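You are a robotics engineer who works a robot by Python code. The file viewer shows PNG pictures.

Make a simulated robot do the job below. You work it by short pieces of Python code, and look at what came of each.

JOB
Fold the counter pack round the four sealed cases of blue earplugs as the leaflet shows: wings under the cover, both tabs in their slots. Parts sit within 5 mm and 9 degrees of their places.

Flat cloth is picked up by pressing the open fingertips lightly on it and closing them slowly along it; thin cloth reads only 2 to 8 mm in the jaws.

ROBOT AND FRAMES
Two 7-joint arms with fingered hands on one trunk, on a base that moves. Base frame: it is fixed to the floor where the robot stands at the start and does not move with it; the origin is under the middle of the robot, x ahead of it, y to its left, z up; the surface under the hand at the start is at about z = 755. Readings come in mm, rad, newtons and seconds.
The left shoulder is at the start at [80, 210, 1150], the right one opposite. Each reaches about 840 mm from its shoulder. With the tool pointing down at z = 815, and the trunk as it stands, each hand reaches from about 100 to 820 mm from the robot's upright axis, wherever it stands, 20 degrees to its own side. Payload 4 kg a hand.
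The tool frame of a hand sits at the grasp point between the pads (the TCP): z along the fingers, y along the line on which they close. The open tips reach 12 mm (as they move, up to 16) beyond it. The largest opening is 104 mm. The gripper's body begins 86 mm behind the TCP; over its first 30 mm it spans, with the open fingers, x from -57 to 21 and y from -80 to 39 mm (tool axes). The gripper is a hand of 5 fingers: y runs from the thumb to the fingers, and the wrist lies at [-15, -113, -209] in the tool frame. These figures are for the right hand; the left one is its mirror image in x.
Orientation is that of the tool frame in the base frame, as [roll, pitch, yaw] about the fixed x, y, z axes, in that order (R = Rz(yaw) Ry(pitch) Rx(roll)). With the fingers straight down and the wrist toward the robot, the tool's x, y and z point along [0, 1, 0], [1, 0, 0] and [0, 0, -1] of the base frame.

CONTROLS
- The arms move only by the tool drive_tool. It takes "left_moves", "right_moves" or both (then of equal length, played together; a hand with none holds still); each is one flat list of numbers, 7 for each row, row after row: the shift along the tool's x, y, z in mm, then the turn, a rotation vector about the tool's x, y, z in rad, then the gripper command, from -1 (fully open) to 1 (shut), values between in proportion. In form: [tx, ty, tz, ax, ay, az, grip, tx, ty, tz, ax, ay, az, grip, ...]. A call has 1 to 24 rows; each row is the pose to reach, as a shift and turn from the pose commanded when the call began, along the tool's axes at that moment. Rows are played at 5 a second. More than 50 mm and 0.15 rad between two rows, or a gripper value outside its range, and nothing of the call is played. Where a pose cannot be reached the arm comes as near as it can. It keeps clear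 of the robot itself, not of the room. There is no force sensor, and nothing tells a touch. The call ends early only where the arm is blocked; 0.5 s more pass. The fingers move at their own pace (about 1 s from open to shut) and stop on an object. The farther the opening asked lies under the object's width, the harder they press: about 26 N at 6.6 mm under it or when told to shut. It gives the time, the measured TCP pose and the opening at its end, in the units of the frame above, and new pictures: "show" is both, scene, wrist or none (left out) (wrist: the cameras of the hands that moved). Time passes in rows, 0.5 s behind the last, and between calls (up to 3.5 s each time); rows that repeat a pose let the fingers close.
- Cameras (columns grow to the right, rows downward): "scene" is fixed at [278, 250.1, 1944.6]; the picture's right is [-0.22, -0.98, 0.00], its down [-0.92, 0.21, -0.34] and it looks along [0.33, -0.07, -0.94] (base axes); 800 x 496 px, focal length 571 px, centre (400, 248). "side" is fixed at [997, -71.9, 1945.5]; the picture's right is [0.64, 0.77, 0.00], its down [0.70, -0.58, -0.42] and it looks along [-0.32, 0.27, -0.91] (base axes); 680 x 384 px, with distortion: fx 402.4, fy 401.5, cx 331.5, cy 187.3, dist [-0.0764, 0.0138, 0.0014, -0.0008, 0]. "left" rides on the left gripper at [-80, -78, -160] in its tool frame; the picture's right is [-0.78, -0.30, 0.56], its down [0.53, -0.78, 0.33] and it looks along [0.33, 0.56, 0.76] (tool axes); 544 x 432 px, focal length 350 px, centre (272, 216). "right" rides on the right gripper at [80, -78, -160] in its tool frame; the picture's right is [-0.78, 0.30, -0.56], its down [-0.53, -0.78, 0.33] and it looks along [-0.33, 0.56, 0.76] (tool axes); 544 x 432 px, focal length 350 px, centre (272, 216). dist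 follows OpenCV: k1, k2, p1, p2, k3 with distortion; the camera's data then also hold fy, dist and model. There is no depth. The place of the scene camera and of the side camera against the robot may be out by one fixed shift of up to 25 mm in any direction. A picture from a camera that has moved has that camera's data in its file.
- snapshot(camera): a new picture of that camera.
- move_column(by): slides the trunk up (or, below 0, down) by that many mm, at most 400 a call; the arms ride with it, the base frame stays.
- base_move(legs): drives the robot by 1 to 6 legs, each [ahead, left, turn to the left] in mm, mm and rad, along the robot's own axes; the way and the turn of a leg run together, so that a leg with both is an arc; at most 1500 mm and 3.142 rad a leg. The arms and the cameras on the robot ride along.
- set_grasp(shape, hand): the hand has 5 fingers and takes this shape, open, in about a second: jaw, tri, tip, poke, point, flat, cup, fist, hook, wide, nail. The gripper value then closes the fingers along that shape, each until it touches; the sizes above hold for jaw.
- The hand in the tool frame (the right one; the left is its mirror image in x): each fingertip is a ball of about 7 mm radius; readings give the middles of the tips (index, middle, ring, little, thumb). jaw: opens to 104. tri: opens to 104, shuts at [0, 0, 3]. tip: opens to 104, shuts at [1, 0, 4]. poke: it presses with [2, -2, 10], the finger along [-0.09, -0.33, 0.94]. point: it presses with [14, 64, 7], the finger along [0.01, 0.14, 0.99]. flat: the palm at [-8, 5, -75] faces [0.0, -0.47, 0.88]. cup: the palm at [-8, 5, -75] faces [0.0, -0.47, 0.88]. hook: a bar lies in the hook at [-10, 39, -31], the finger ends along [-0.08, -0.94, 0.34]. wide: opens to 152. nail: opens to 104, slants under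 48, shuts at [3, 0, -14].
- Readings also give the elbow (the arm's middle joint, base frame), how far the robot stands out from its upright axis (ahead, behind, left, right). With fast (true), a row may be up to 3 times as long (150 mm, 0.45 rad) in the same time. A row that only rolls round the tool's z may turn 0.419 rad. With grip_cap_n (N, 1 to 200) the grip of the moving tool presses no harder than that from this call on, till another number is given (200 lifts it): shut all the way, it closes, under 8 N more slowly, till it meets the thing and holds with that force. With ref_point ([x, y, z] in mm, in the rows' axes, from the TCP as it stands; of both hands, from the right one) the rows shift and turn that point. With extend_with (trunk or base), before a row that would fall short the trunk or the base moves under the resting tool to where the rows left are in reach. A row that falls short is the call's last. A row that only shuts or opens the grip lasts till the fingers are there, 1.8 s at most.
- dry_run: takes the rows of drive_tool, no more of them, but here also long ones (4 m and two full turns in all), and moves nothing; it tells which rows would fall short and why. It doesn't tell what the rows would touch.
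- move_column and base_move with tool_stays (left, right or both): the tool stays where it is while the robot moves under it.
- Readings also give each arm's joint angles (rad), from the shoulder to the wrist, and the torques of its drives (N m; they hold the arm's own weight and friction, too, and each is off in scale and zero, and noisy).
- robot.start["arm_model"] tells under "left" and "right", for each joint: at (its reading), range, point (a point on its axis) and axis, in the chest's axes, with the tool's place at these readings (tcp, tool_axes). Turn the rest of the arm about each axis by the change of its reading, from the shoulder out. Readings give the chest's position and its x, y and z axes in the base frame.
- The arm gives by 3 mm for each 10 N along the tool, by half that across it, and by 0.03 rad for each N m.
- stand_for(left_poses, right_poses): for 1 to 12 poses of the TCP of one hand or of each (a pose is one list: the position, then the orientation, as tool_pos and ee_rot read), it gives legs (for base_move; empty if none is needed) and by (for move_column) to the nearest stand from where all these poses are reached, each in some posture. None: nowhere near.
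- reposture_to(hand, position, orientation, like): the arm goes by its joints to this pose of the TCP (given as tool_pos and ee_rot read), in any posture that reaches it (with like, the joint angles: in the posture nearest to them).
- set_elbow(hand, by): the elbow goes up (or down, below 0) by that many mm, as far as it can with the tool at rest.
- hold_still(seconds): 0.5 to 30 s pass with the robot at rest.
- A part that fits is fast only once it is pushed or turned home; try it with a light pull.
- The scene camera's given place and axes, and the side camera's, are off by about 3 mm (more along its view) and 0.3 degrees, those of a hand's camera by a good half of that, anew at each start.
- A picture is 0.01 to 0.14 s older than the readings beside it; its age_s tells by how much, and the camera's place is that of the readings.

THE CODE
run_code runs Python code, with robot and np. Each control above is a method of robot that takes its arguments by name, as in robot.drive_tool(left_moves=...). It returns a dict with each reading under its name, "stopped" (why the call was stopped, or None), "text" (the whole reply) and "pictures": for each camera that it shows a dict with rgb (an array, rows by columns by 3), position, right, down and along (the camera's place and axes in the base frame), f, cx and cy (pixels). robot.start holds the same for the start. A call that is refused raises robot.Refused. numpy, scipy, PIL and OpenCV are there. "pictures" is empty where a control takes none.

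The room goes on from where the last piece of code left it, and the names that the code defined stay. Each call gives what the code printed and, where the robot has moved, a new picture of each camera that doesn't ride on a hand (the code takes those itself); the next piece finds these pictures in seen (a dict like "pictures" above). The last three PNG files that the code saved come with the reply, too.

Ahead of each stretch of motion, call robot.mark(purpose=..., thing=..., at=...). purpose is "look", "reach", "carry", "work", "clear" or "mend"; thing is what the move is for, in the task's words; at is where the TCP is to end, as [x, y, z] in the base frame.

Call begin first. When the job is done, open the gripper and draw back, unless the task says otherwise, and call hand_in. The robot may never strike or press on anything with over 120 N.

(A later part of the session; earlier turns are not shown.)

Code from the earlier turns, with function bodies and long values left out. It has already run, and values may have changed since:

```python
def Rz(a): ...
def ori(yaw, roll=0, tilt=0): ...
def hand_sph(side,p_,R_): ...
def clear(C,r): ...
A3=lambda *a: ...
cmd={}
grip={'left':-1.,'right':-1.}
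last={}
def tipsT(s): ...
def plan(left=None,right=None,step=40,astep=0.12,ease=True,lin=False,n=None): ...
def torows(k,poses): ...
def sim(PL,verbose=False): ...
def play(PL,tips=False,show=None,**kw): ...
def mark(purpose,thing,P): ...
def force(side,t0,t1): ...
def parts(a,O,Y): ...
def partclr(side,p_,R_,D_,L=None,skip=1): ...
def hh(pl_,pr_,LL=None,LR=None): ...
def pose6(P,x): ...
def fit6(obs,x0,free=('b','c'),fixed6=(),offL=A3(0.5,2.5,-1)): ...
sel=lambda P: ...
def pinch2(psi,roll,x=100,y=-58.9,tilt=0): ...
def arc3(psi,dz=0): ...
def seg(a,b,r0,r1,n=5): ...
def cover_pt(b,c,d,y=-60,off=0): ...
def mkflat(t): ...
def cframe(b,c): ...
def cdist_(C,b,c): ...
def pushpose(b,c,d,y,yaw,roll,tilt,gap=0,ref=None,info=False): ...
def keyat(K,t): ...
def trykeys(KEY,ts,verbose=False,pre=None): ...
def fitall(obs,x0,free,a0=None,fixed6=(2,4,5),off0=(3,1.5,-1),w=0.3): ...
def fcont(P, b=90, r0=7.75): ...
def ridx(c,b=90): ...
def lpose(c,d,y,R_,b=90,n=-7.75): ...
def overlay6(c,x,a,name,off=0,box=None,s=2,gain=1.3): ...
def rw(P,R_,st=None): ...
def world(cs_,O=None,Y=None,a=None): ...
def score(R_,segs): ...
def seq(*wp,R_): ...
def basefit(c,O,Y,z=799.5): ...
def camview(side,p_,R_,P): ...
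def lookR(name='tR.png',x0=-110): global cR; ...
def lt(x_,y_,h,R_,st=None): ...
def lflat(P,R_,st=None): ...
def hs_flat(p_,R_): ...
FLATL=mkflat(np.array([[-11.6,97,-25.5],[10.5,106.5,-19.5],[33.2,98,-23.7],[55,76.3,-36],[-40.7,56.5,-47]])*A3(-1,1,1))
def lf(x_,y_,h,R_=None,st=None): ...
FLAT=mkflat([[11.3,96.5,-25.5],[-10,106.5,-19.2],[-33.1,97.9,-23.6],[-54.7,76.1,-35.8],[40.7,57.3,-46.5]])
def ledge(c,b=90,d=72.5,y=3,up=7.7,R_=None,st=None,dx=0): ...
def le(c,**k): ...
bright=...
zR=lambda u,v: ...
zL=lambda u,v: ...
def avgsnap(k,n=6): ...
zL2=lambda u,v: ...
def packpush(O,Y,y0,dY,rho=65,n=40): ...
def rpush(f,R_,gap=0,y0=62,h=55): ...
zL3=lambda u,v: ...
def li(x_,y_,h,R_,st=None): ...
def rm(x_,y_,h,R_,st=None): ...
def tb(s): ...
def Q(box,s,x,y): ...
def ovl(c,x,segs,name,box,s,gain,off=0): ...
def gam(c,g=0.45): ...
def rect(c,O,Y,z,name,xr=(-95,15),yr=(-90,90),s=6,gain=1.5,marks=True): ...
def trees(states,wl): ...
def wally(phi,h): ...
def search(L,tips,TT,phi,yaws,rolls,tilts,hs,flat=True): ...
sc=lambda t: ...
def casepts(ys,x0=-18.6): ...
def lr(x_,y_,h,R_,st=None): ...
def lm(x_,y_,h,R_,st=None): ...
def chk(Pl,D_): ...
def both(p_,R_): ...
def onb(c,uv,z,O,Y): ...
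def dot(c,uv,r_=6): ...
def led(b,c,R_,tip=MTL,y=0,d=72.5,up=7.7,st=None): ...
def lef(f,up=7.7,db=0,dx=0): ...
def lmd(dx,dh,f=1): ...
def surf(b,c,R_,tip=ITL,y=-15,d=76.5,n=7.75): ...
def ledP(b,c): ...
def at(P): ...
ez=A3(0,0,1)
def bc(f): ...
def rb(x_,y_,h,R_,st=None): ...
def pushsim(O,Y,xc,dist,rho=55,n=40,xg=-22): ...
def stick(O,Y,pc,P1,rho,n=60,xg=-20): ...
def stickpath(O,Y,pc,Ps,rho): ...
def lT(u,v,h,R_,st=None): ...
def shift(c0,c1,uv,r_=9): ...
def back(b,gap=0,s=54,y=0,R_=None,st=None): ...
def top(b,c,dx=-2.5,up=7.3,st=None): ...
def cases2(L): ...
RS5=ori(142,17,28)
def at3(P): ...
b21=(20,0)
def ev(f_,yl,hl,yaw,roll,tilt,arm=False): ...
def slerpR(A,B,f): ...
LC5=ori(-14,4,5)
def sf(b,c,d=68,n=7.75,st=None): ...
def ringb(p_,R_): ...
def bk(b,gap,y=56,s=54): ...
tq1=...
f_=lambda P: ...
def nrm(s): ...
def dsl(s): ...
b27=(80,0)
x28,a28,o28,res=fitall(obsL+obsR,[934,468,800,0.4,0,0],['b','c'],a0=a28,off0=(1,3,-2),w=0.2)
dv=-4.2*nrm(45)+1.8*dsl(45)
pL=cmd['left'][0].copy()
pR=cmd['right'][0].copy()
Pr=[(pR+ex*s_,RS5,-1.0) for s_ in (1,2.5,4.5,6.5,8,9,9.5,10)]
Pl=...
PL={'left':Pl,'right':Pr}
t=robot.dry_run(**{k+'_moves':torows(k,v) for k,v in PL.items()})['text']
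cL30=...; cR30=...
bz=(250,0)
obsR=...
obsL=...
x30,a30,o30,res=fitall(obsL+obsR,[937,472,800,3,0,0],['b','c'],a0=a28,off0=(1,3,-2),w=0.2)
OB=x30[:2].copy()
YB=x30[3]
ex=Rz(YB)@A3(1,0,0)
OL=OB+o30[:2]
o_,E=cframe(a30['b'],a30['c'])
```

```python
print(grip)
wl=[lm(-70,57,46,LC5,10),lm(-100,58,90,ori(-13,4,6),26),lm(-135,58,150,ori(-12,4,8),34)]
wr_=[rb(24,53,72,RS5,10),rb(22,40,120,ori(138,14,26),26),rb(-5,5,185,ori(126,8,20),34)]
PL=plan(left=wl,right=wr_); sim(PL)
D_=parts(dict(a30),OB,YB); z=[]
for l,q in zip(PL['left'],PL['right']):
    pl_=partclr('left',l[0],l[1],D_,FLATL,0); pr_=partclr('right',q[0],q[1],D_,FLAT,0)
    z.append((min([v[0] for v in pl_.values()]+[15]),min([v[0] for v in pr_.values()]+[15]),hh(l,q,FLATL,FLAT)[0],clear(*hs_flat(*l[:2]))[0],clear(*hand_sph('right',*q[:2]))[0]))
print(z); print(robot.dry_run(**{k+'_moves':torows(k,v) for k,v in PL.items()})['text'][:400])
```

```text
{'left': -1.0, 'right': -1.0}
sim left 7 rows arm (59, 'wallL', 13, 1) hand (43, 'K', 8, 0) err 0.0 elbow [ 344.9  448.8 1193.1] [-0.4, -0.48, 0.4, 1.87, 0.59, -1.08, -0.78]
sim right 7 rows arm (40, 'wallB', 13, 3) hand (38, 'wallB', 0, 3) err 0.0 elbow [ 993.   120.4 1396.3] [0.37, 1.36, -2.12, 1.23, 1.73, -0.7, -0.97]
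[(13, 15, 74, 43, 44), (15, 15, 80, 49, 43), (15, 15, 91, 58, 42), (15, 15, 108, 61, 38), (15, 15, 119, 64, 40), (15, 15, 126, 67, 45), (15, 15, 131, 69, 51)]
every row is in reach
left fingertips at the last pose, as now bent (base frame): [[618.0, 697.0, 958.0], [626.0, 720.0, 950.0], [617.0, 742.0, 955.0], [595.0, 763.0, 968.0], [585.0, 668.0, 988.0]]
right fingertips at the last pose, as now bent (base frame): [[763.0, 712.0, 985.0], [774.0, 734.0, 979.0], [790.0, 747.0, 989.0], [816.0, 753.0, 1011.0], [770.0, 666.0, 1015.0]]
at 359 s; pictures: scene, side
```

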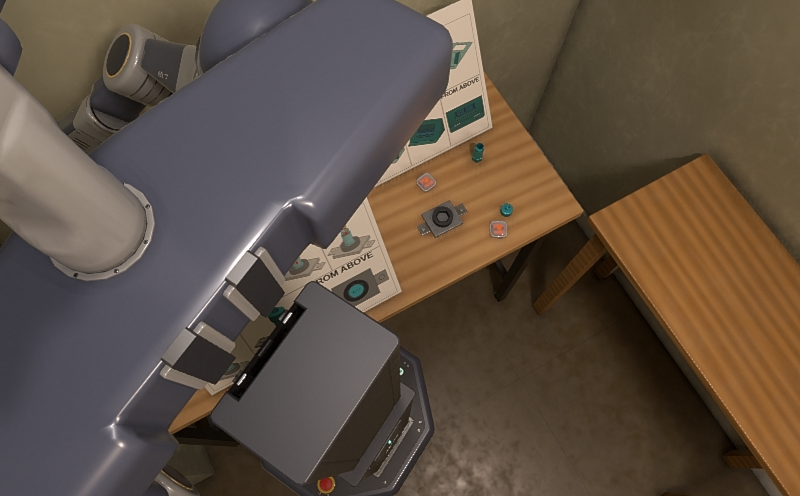

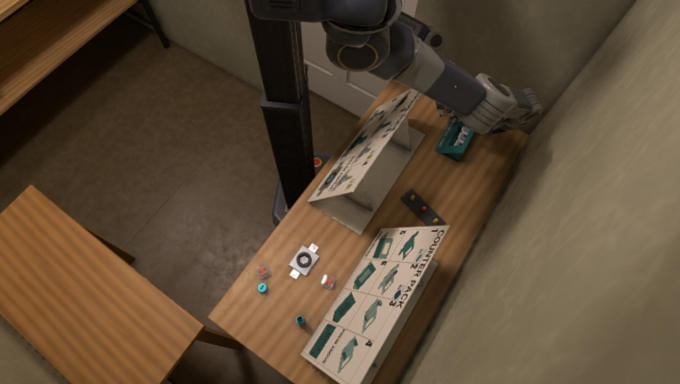

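```python
wl=[lm(-70,57,46,LC5,9),lm(-105,58,90,ori(-13,4,6),22),lm(-150,58,150,ori(-12,4,8),28)]
wr_=[rb(23,53,73,RS5,9),rb(14,42,120,ori(134,14,24),22),rb(-25,12,175,ori(118,9,14),28)]
PL=plan(left=wl,right=wr_); sim(PL); z=[]
for l,q in zip(PL['left'],PL['right']):
    pl_=partclr('left',l[0],l[1],D_,FLATL,0); pr_=partclr('right',q[0],q[1],D_,FLAT,0)
    z.append((min([v[0] for v in pl_.values()]+[15]),min([v[0] for v in pr_.values()]+[15]),hh(l,q,FLATL,FLAT)[0],clear(*hs_flat(*l[:2]))[0],clear(*hand_sph('right',*q[:2]))[0]))
print(z); Z=np.array(z); t=robot.dry_run(**{k+'_moves':torows(k,v) for k,v in PL.items()})['text']; print(t[:30])
if t.startswith('every') and Z[:,:2].min()>=8 and Z[:,2:].min()>=35:
    mark('clear','counter pack',PL['left'][-1][0])
    r=play(PL); print(tb('left'),tb('right'))
    cL31=avgsnap('left',6); cR31=avgsnap('right',6)
    overlay6(gam(cL31,0.6),x30,a30,'L31o.png',o30,None,2,1.2); overlay6(gam(cR31,0.6),x30,a30,'R31o.png',0,None,2,1.2)
```

```text
sim left 8 rows arm (59, 'wallL', 13, 1) hand (43, 'K', 8, 0) err 0.0 elbow [ 331.9  445.8 1201.6] [-0.39, -0.53, 0.4, 1.89, 0.62, -1.06, -0.81]
sim right 8 rows arm (46, 'wallB', 13, 0) hand (44, 'wallB', 0, 0) err 0.0 elbow [ 991.6  103.3 1386.5] [0.43, 1.32, -2.2, 1.33, 1.62, -0.51, -0.74]
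[(13, 15, 74, 43, 44), (15, 15, 79, 48, 44), (15, 15, 86, 58, 44), (15, 15, 99, 60, 44), (15, 15, 109, 63, 49), (15, 15, 114, 66, 58), (15, 15, 118, 68, 68), (15, 15, 122, 70, 78)]
every row is in reach
left fin
["left joints allow a turn about the tool's z of: [1.222, -1.396]", "right joints allow a turn about the tool's z of: [0.0, -2.443]"]
t 361.3 chest [ 529.   247.2 1449. ] hd 28.2
left [676.3 535.3 947.9] dev [2.3 0.8 1.6] [-0.2 -0.1  0.1] gap 96.0 elbow [ 330.2  450.5 1201. ] clr (73, 'wallL', 13) (69, 'wallL', 0) q [-0.43, -0.54, 0.41, 1.9, 0.62, -1.06, -0.79]
right [967.2 406.  979.9] dev [-2.4  1.6  4.3] [ 0.1  0.  -0.1] gap 0.1 elbow [ 992.   103.5 1393.2] clr (64, 'wallB', 6) (81, 'wallB', 0) q [0.42, 1.34, -2.21, 1.36, 1.61, -0.49, -0.71]
[[-162.5, 39.9, 158.6], [-148.0, 58.8, 151.3], [-149.0, 83.6, 156.6], [-163.4, 110.2, 168.7], [-204.6, 23.0, 189.6]] [[-29.4, 15.7, 179.9], [-9.8, 31.2, 174.3], [11.9, 34.5, 184.0], [38.4, 25.8, 204.7], [-42.3, -30.7, 204.5]]
at 361 s; pictures: scene, side, L31o.png, R31o.png
```

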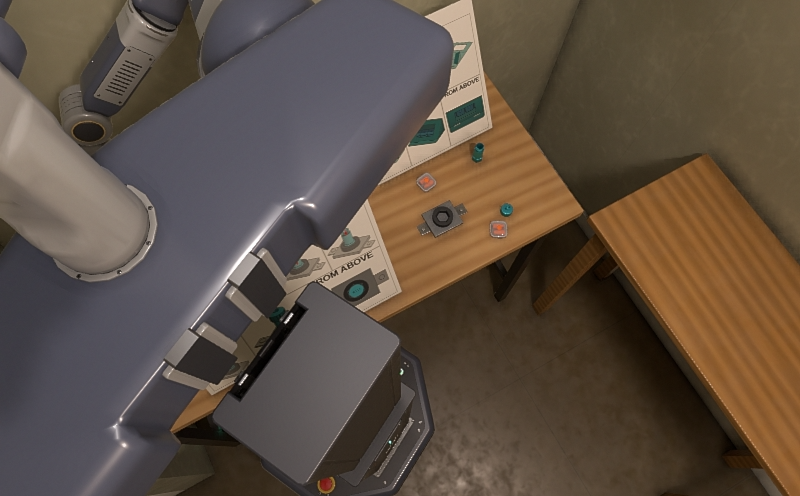

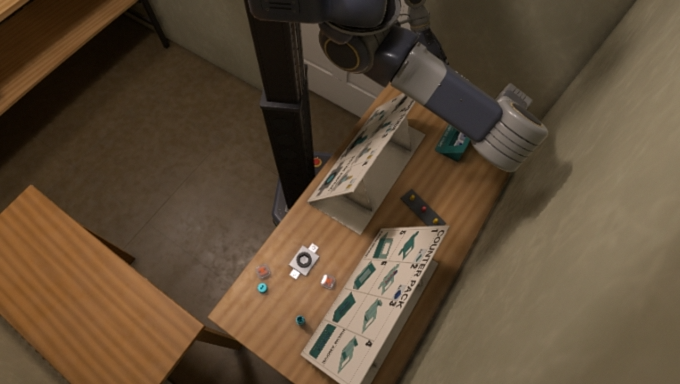

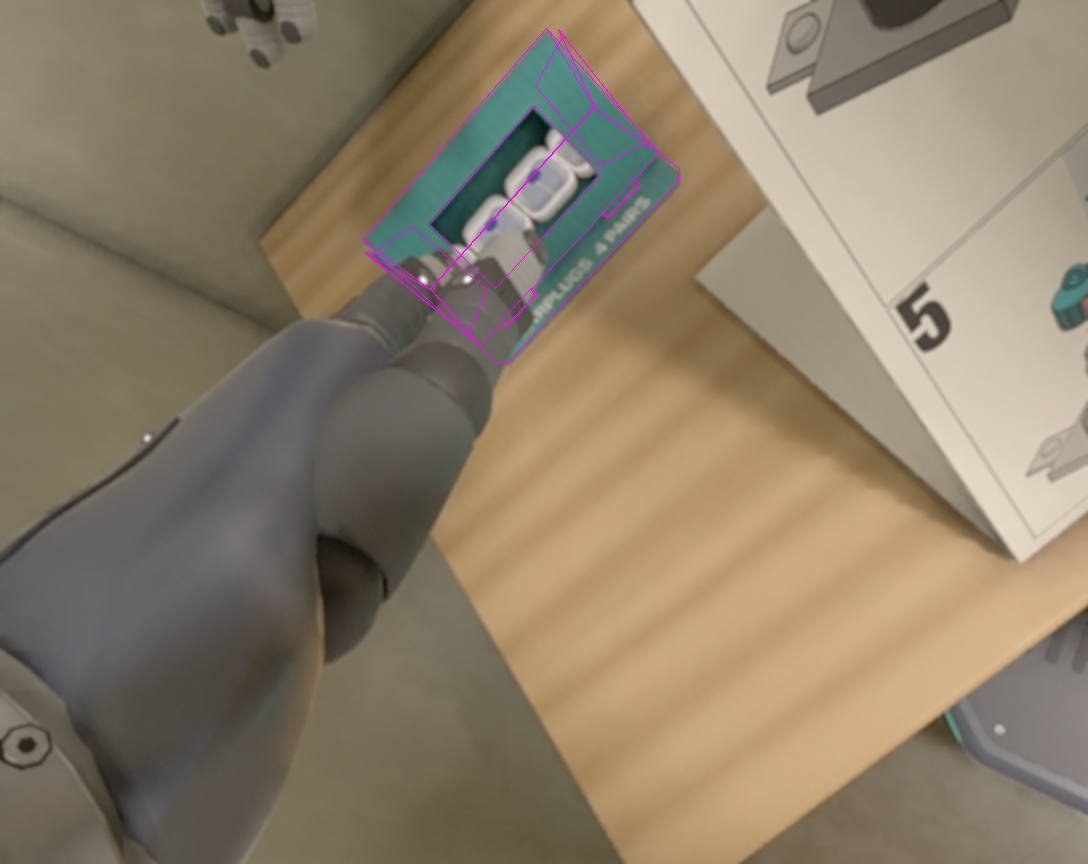

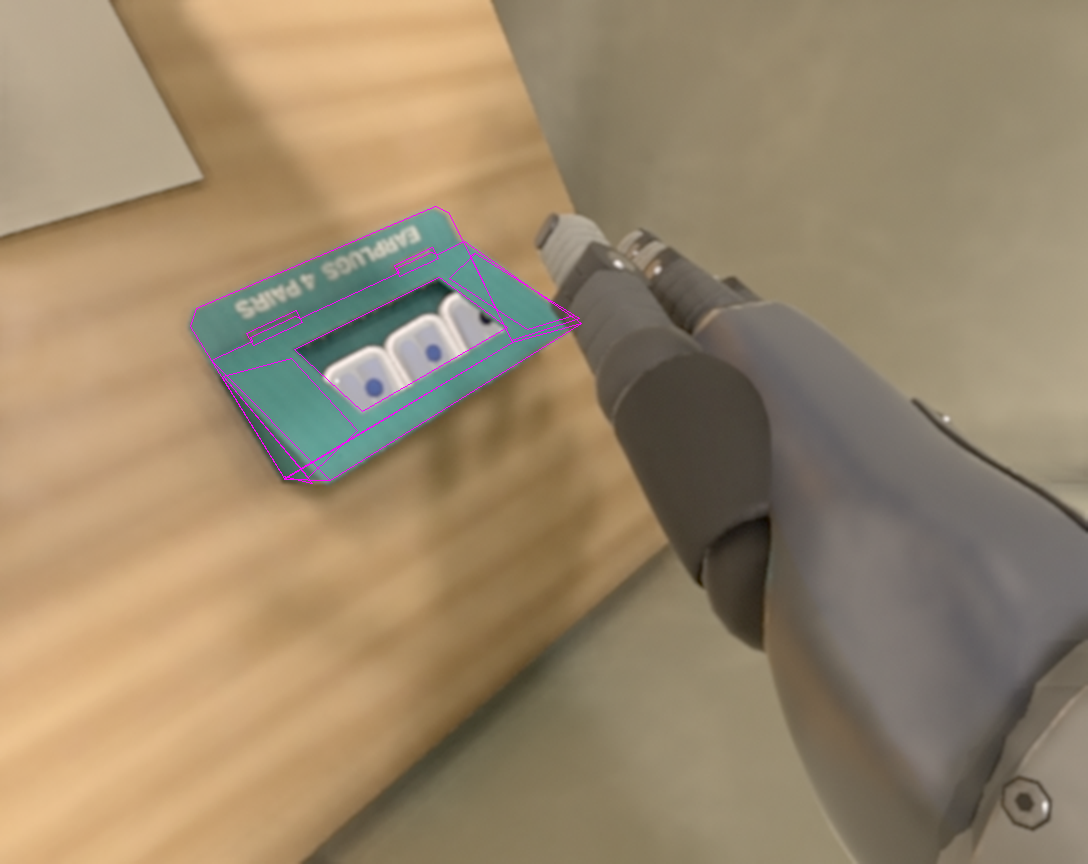

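```python
cL32=avgsnap('left',8); cR32=avgsnap('right',8)
bright(gam(cR32,0.7),'R32z.png',(85,90,305,255),5.4,1.25); bright(gam(cL32,0.7),'L32z.png',(170,5,350,190),5.6,1.25)
overlay6(gam(cR32,0.7),x30,a30,'R32o.png',0,(85,90,305,255),5.4,1.25)
```

```text
at 361 s; pictures: R32z.png, L32z.png, R32o.png
```

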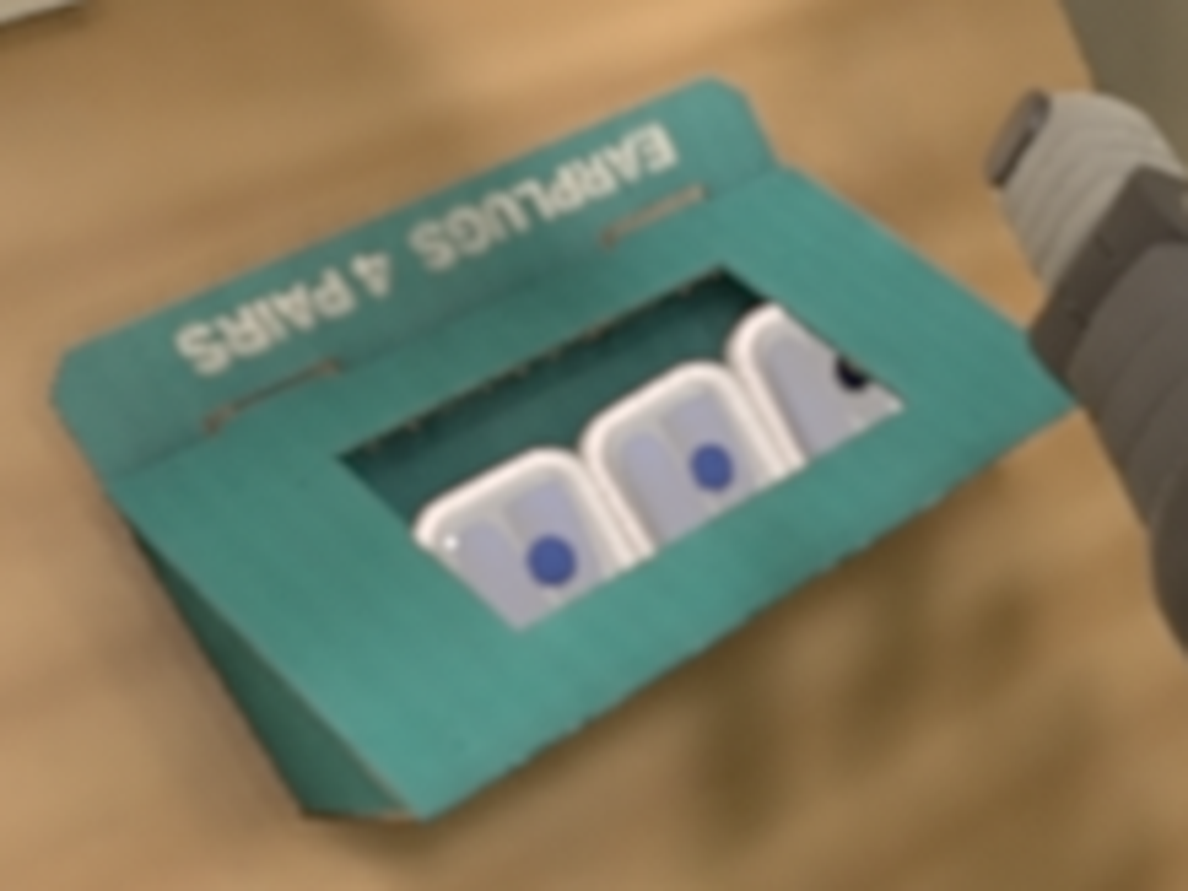

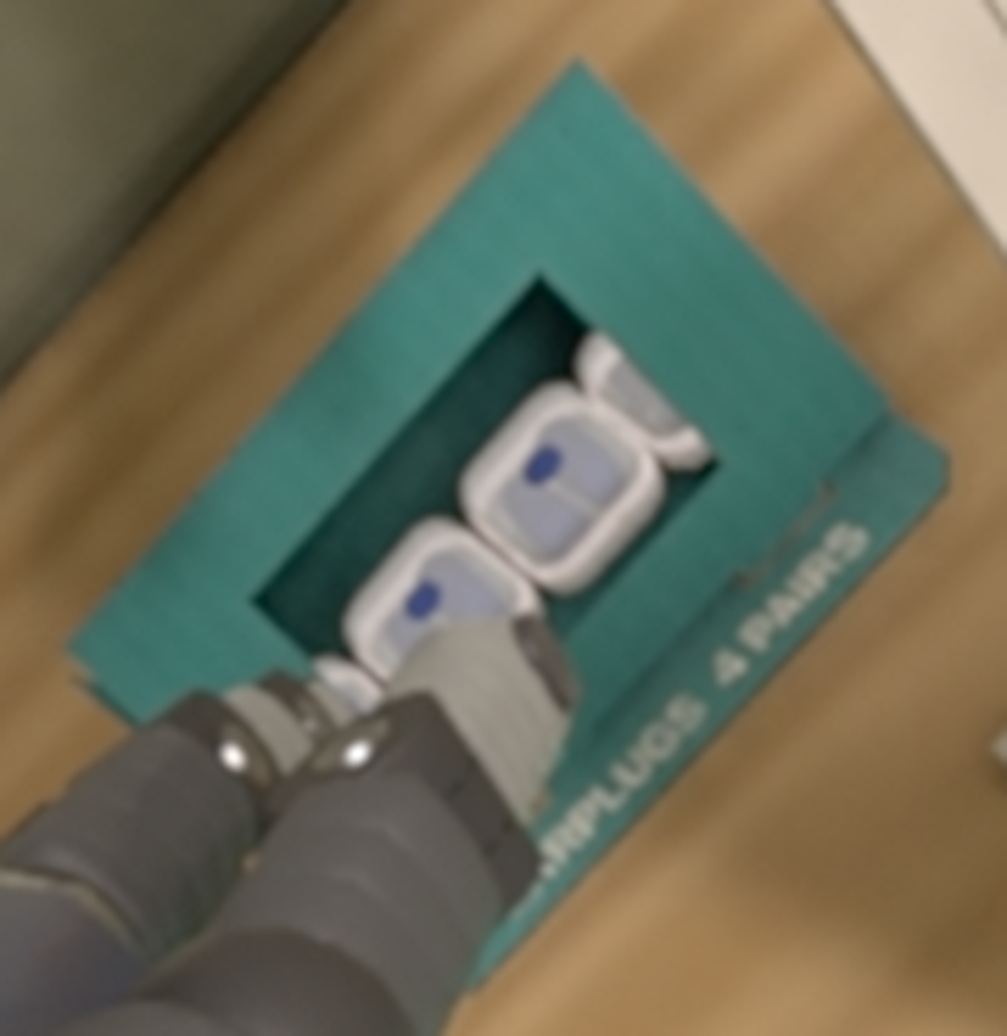

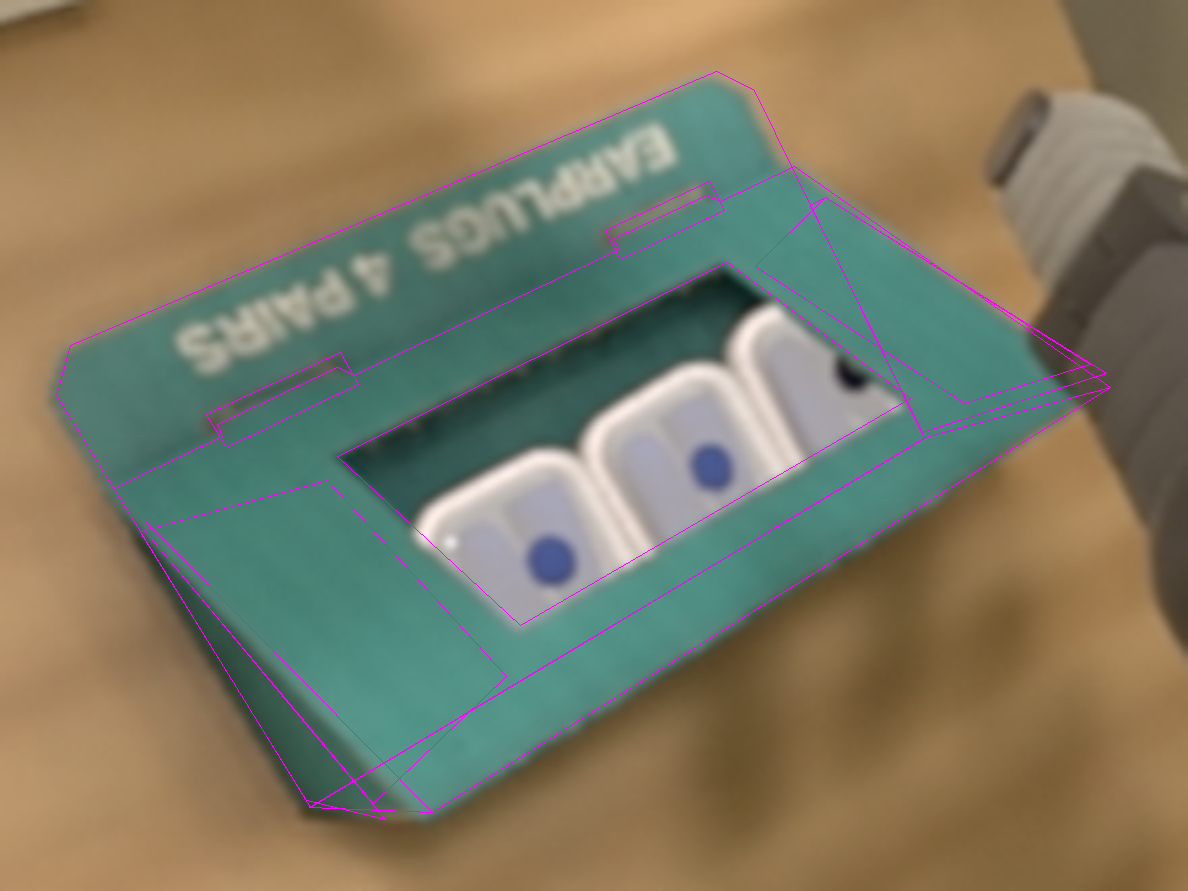

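```python
r=robot.hold_still(seconds=3.0); last['r']=r
cL33=avgsnap('left',6); cR33=avgsnap('right',6)
bR=(85,90); bL=(170,5)
print('pack drift px',[np.round(A3(*shift(cR32,cR33,Q(bR,5.4,*uv)))-A3(*Q(bR,5.4,*uv)),2).tolist() for uv in ((340,458),(722,266),(426,818),(210,420))])
obsR=[('R',cR32,k,Q(bR,5.4,*v)) for k,v in dict(tR=(426,820),wnR=(519,630),wnL=(906,408),wfL=(722,266),wfR=(338,458),hR=(305,812),bFR1=(68,350),bFR2=(50,395),bFL1=(714,76),bFL2=(748,92),cL=(792,167),cR=(110,487)).items()]
obsL=[('L',cL32,k,Q(bL,5.6,*v)) for k,v in dict(tR=(578,56),tL=(66,652),wnR=(540,273),wnL=(252,601),wfR=(720,462),cR=(892,408),bFR1=(948,487),bFR2=(950,452)).items()]
obsW=[('R',cR32,'rtop',Q(bR,5.4,405,820)),('L',cL32,'ltop',Q(bL,5.6,72,676))]
xf,af,of_,res=fitall(obsL+obsR+obsW,list(x30),['b','c','wl','wr'],a0=a30,off0=(1,3,-2),w=0.2); print(xf,af,of_,res)
for uv in ((853,372),(712,467),(551,560)): print(onb(cR32,Q(bR,5.4,*uv),817,xf[:2],xf[3]))
rect(cL33,xf[:2]+of_[:2],xf[3],817+of_[2],'rcfL.png',xr=(-70,15),gain=1.3); rect(cR33,xf[:2],xf[3],817,'rcfR.png',xr=(-70,15),gain=1.1)
bright(gam(cR33,0.7),'R33z.png',(85,90,305,255),5.4,1.25)
```

```text
pack drift px [[0.38, 0.0], [0.5, 0.12], [0.38, 0.12], [0.38, -0.12]]
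[935.7 473.3 800.    3.2   0.    0. ] {'wl': 86.1, 'gl': 90, 'wr': 88.6, 'gr': 90, 'b': 89.2, 'c': 135.1} [ 1.2  4.2 -2. ] [0.6 1.3 0.6 0.9 1.3 0.5 0.2 0.6 0.6 0.5 0.7 0.7 0.9 0.1 0.4 0.9 0.1 0.8 0.2 0.4 1.5 0.4]
[-21.7  55.8]
[-19.   17.9]
[-18.6 -19.4]
at 364 s; pictures: scene, side, rcfL.png, rcfR.png, R33z.png
```

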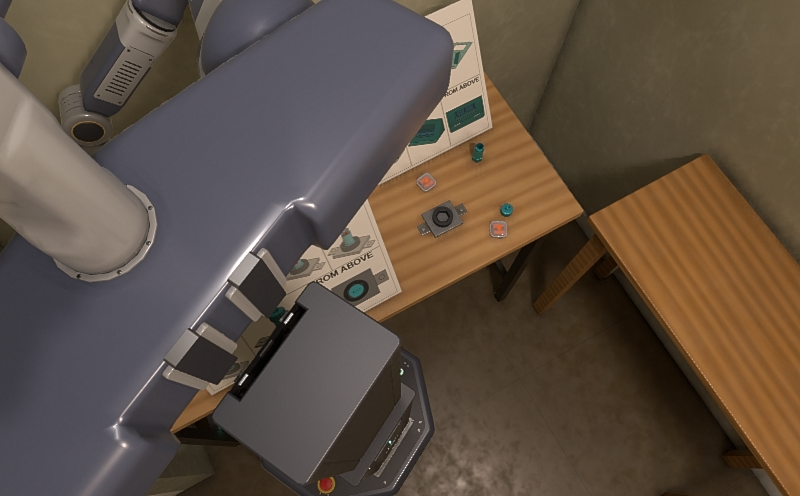

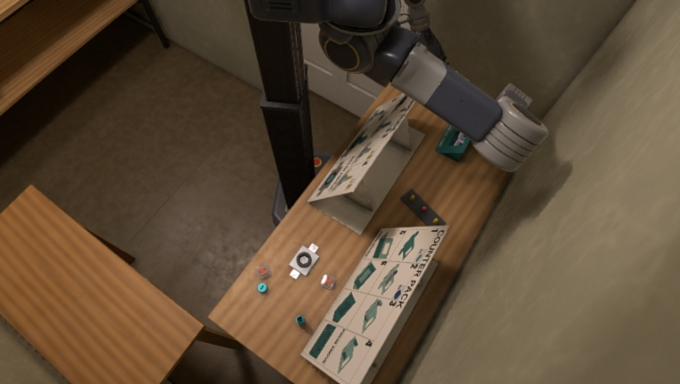

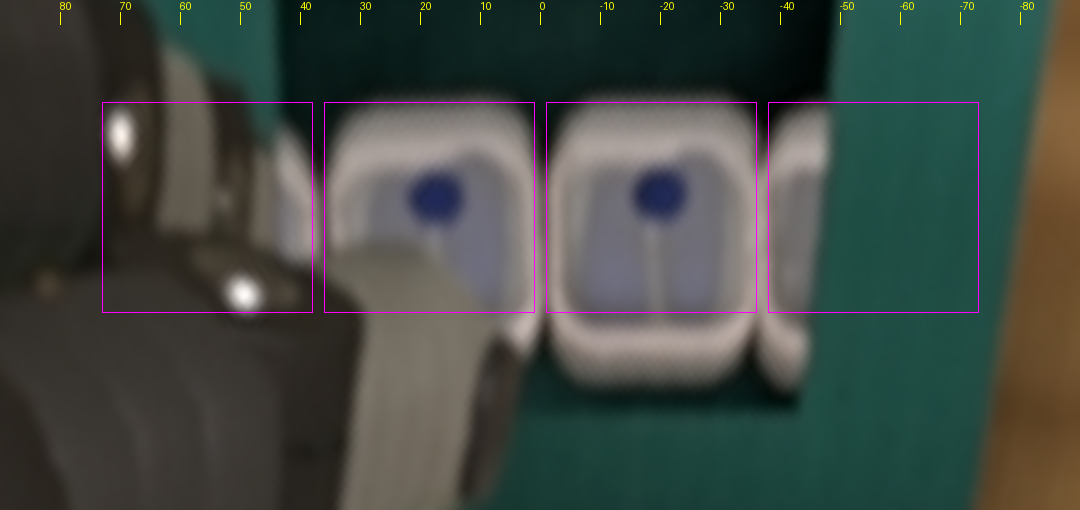

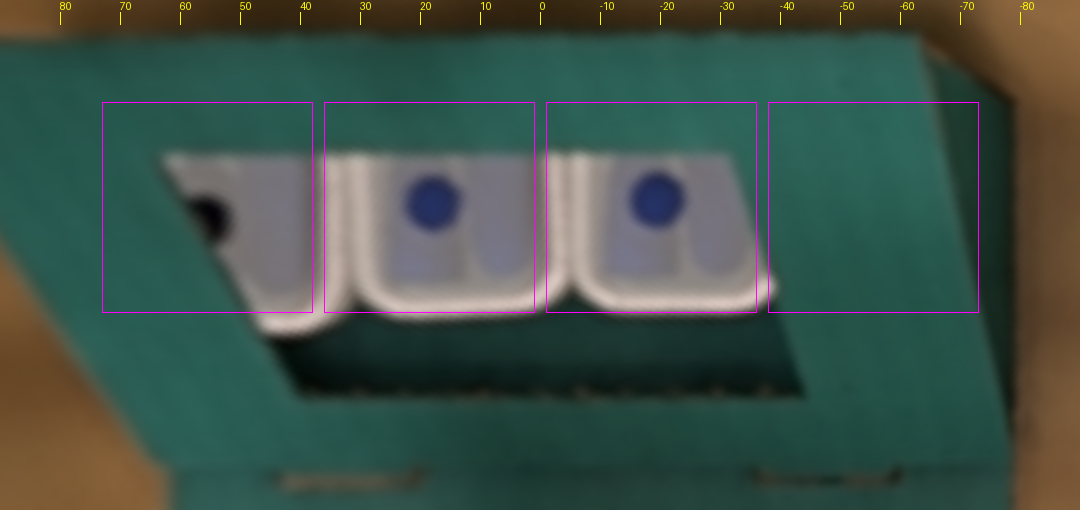

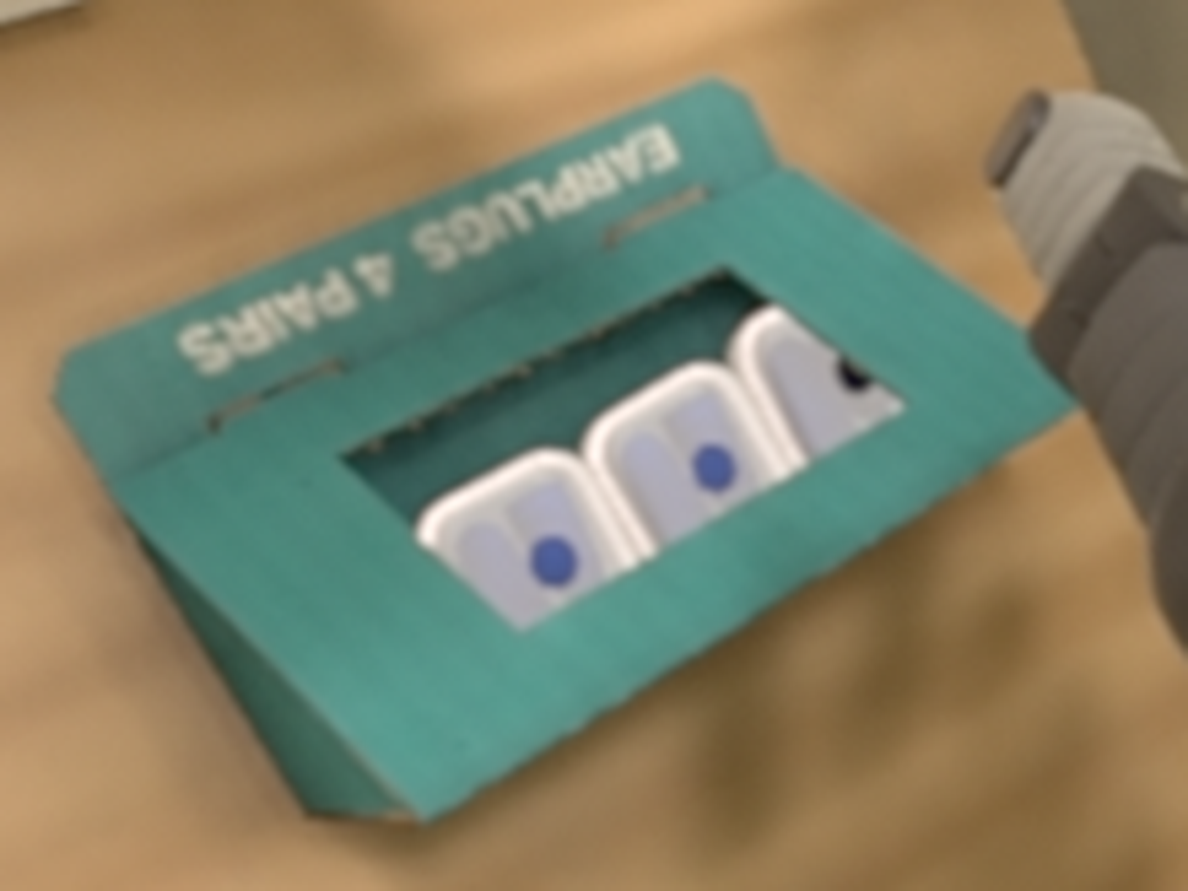

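Request:
hand_in()

```text
Handed in.
```

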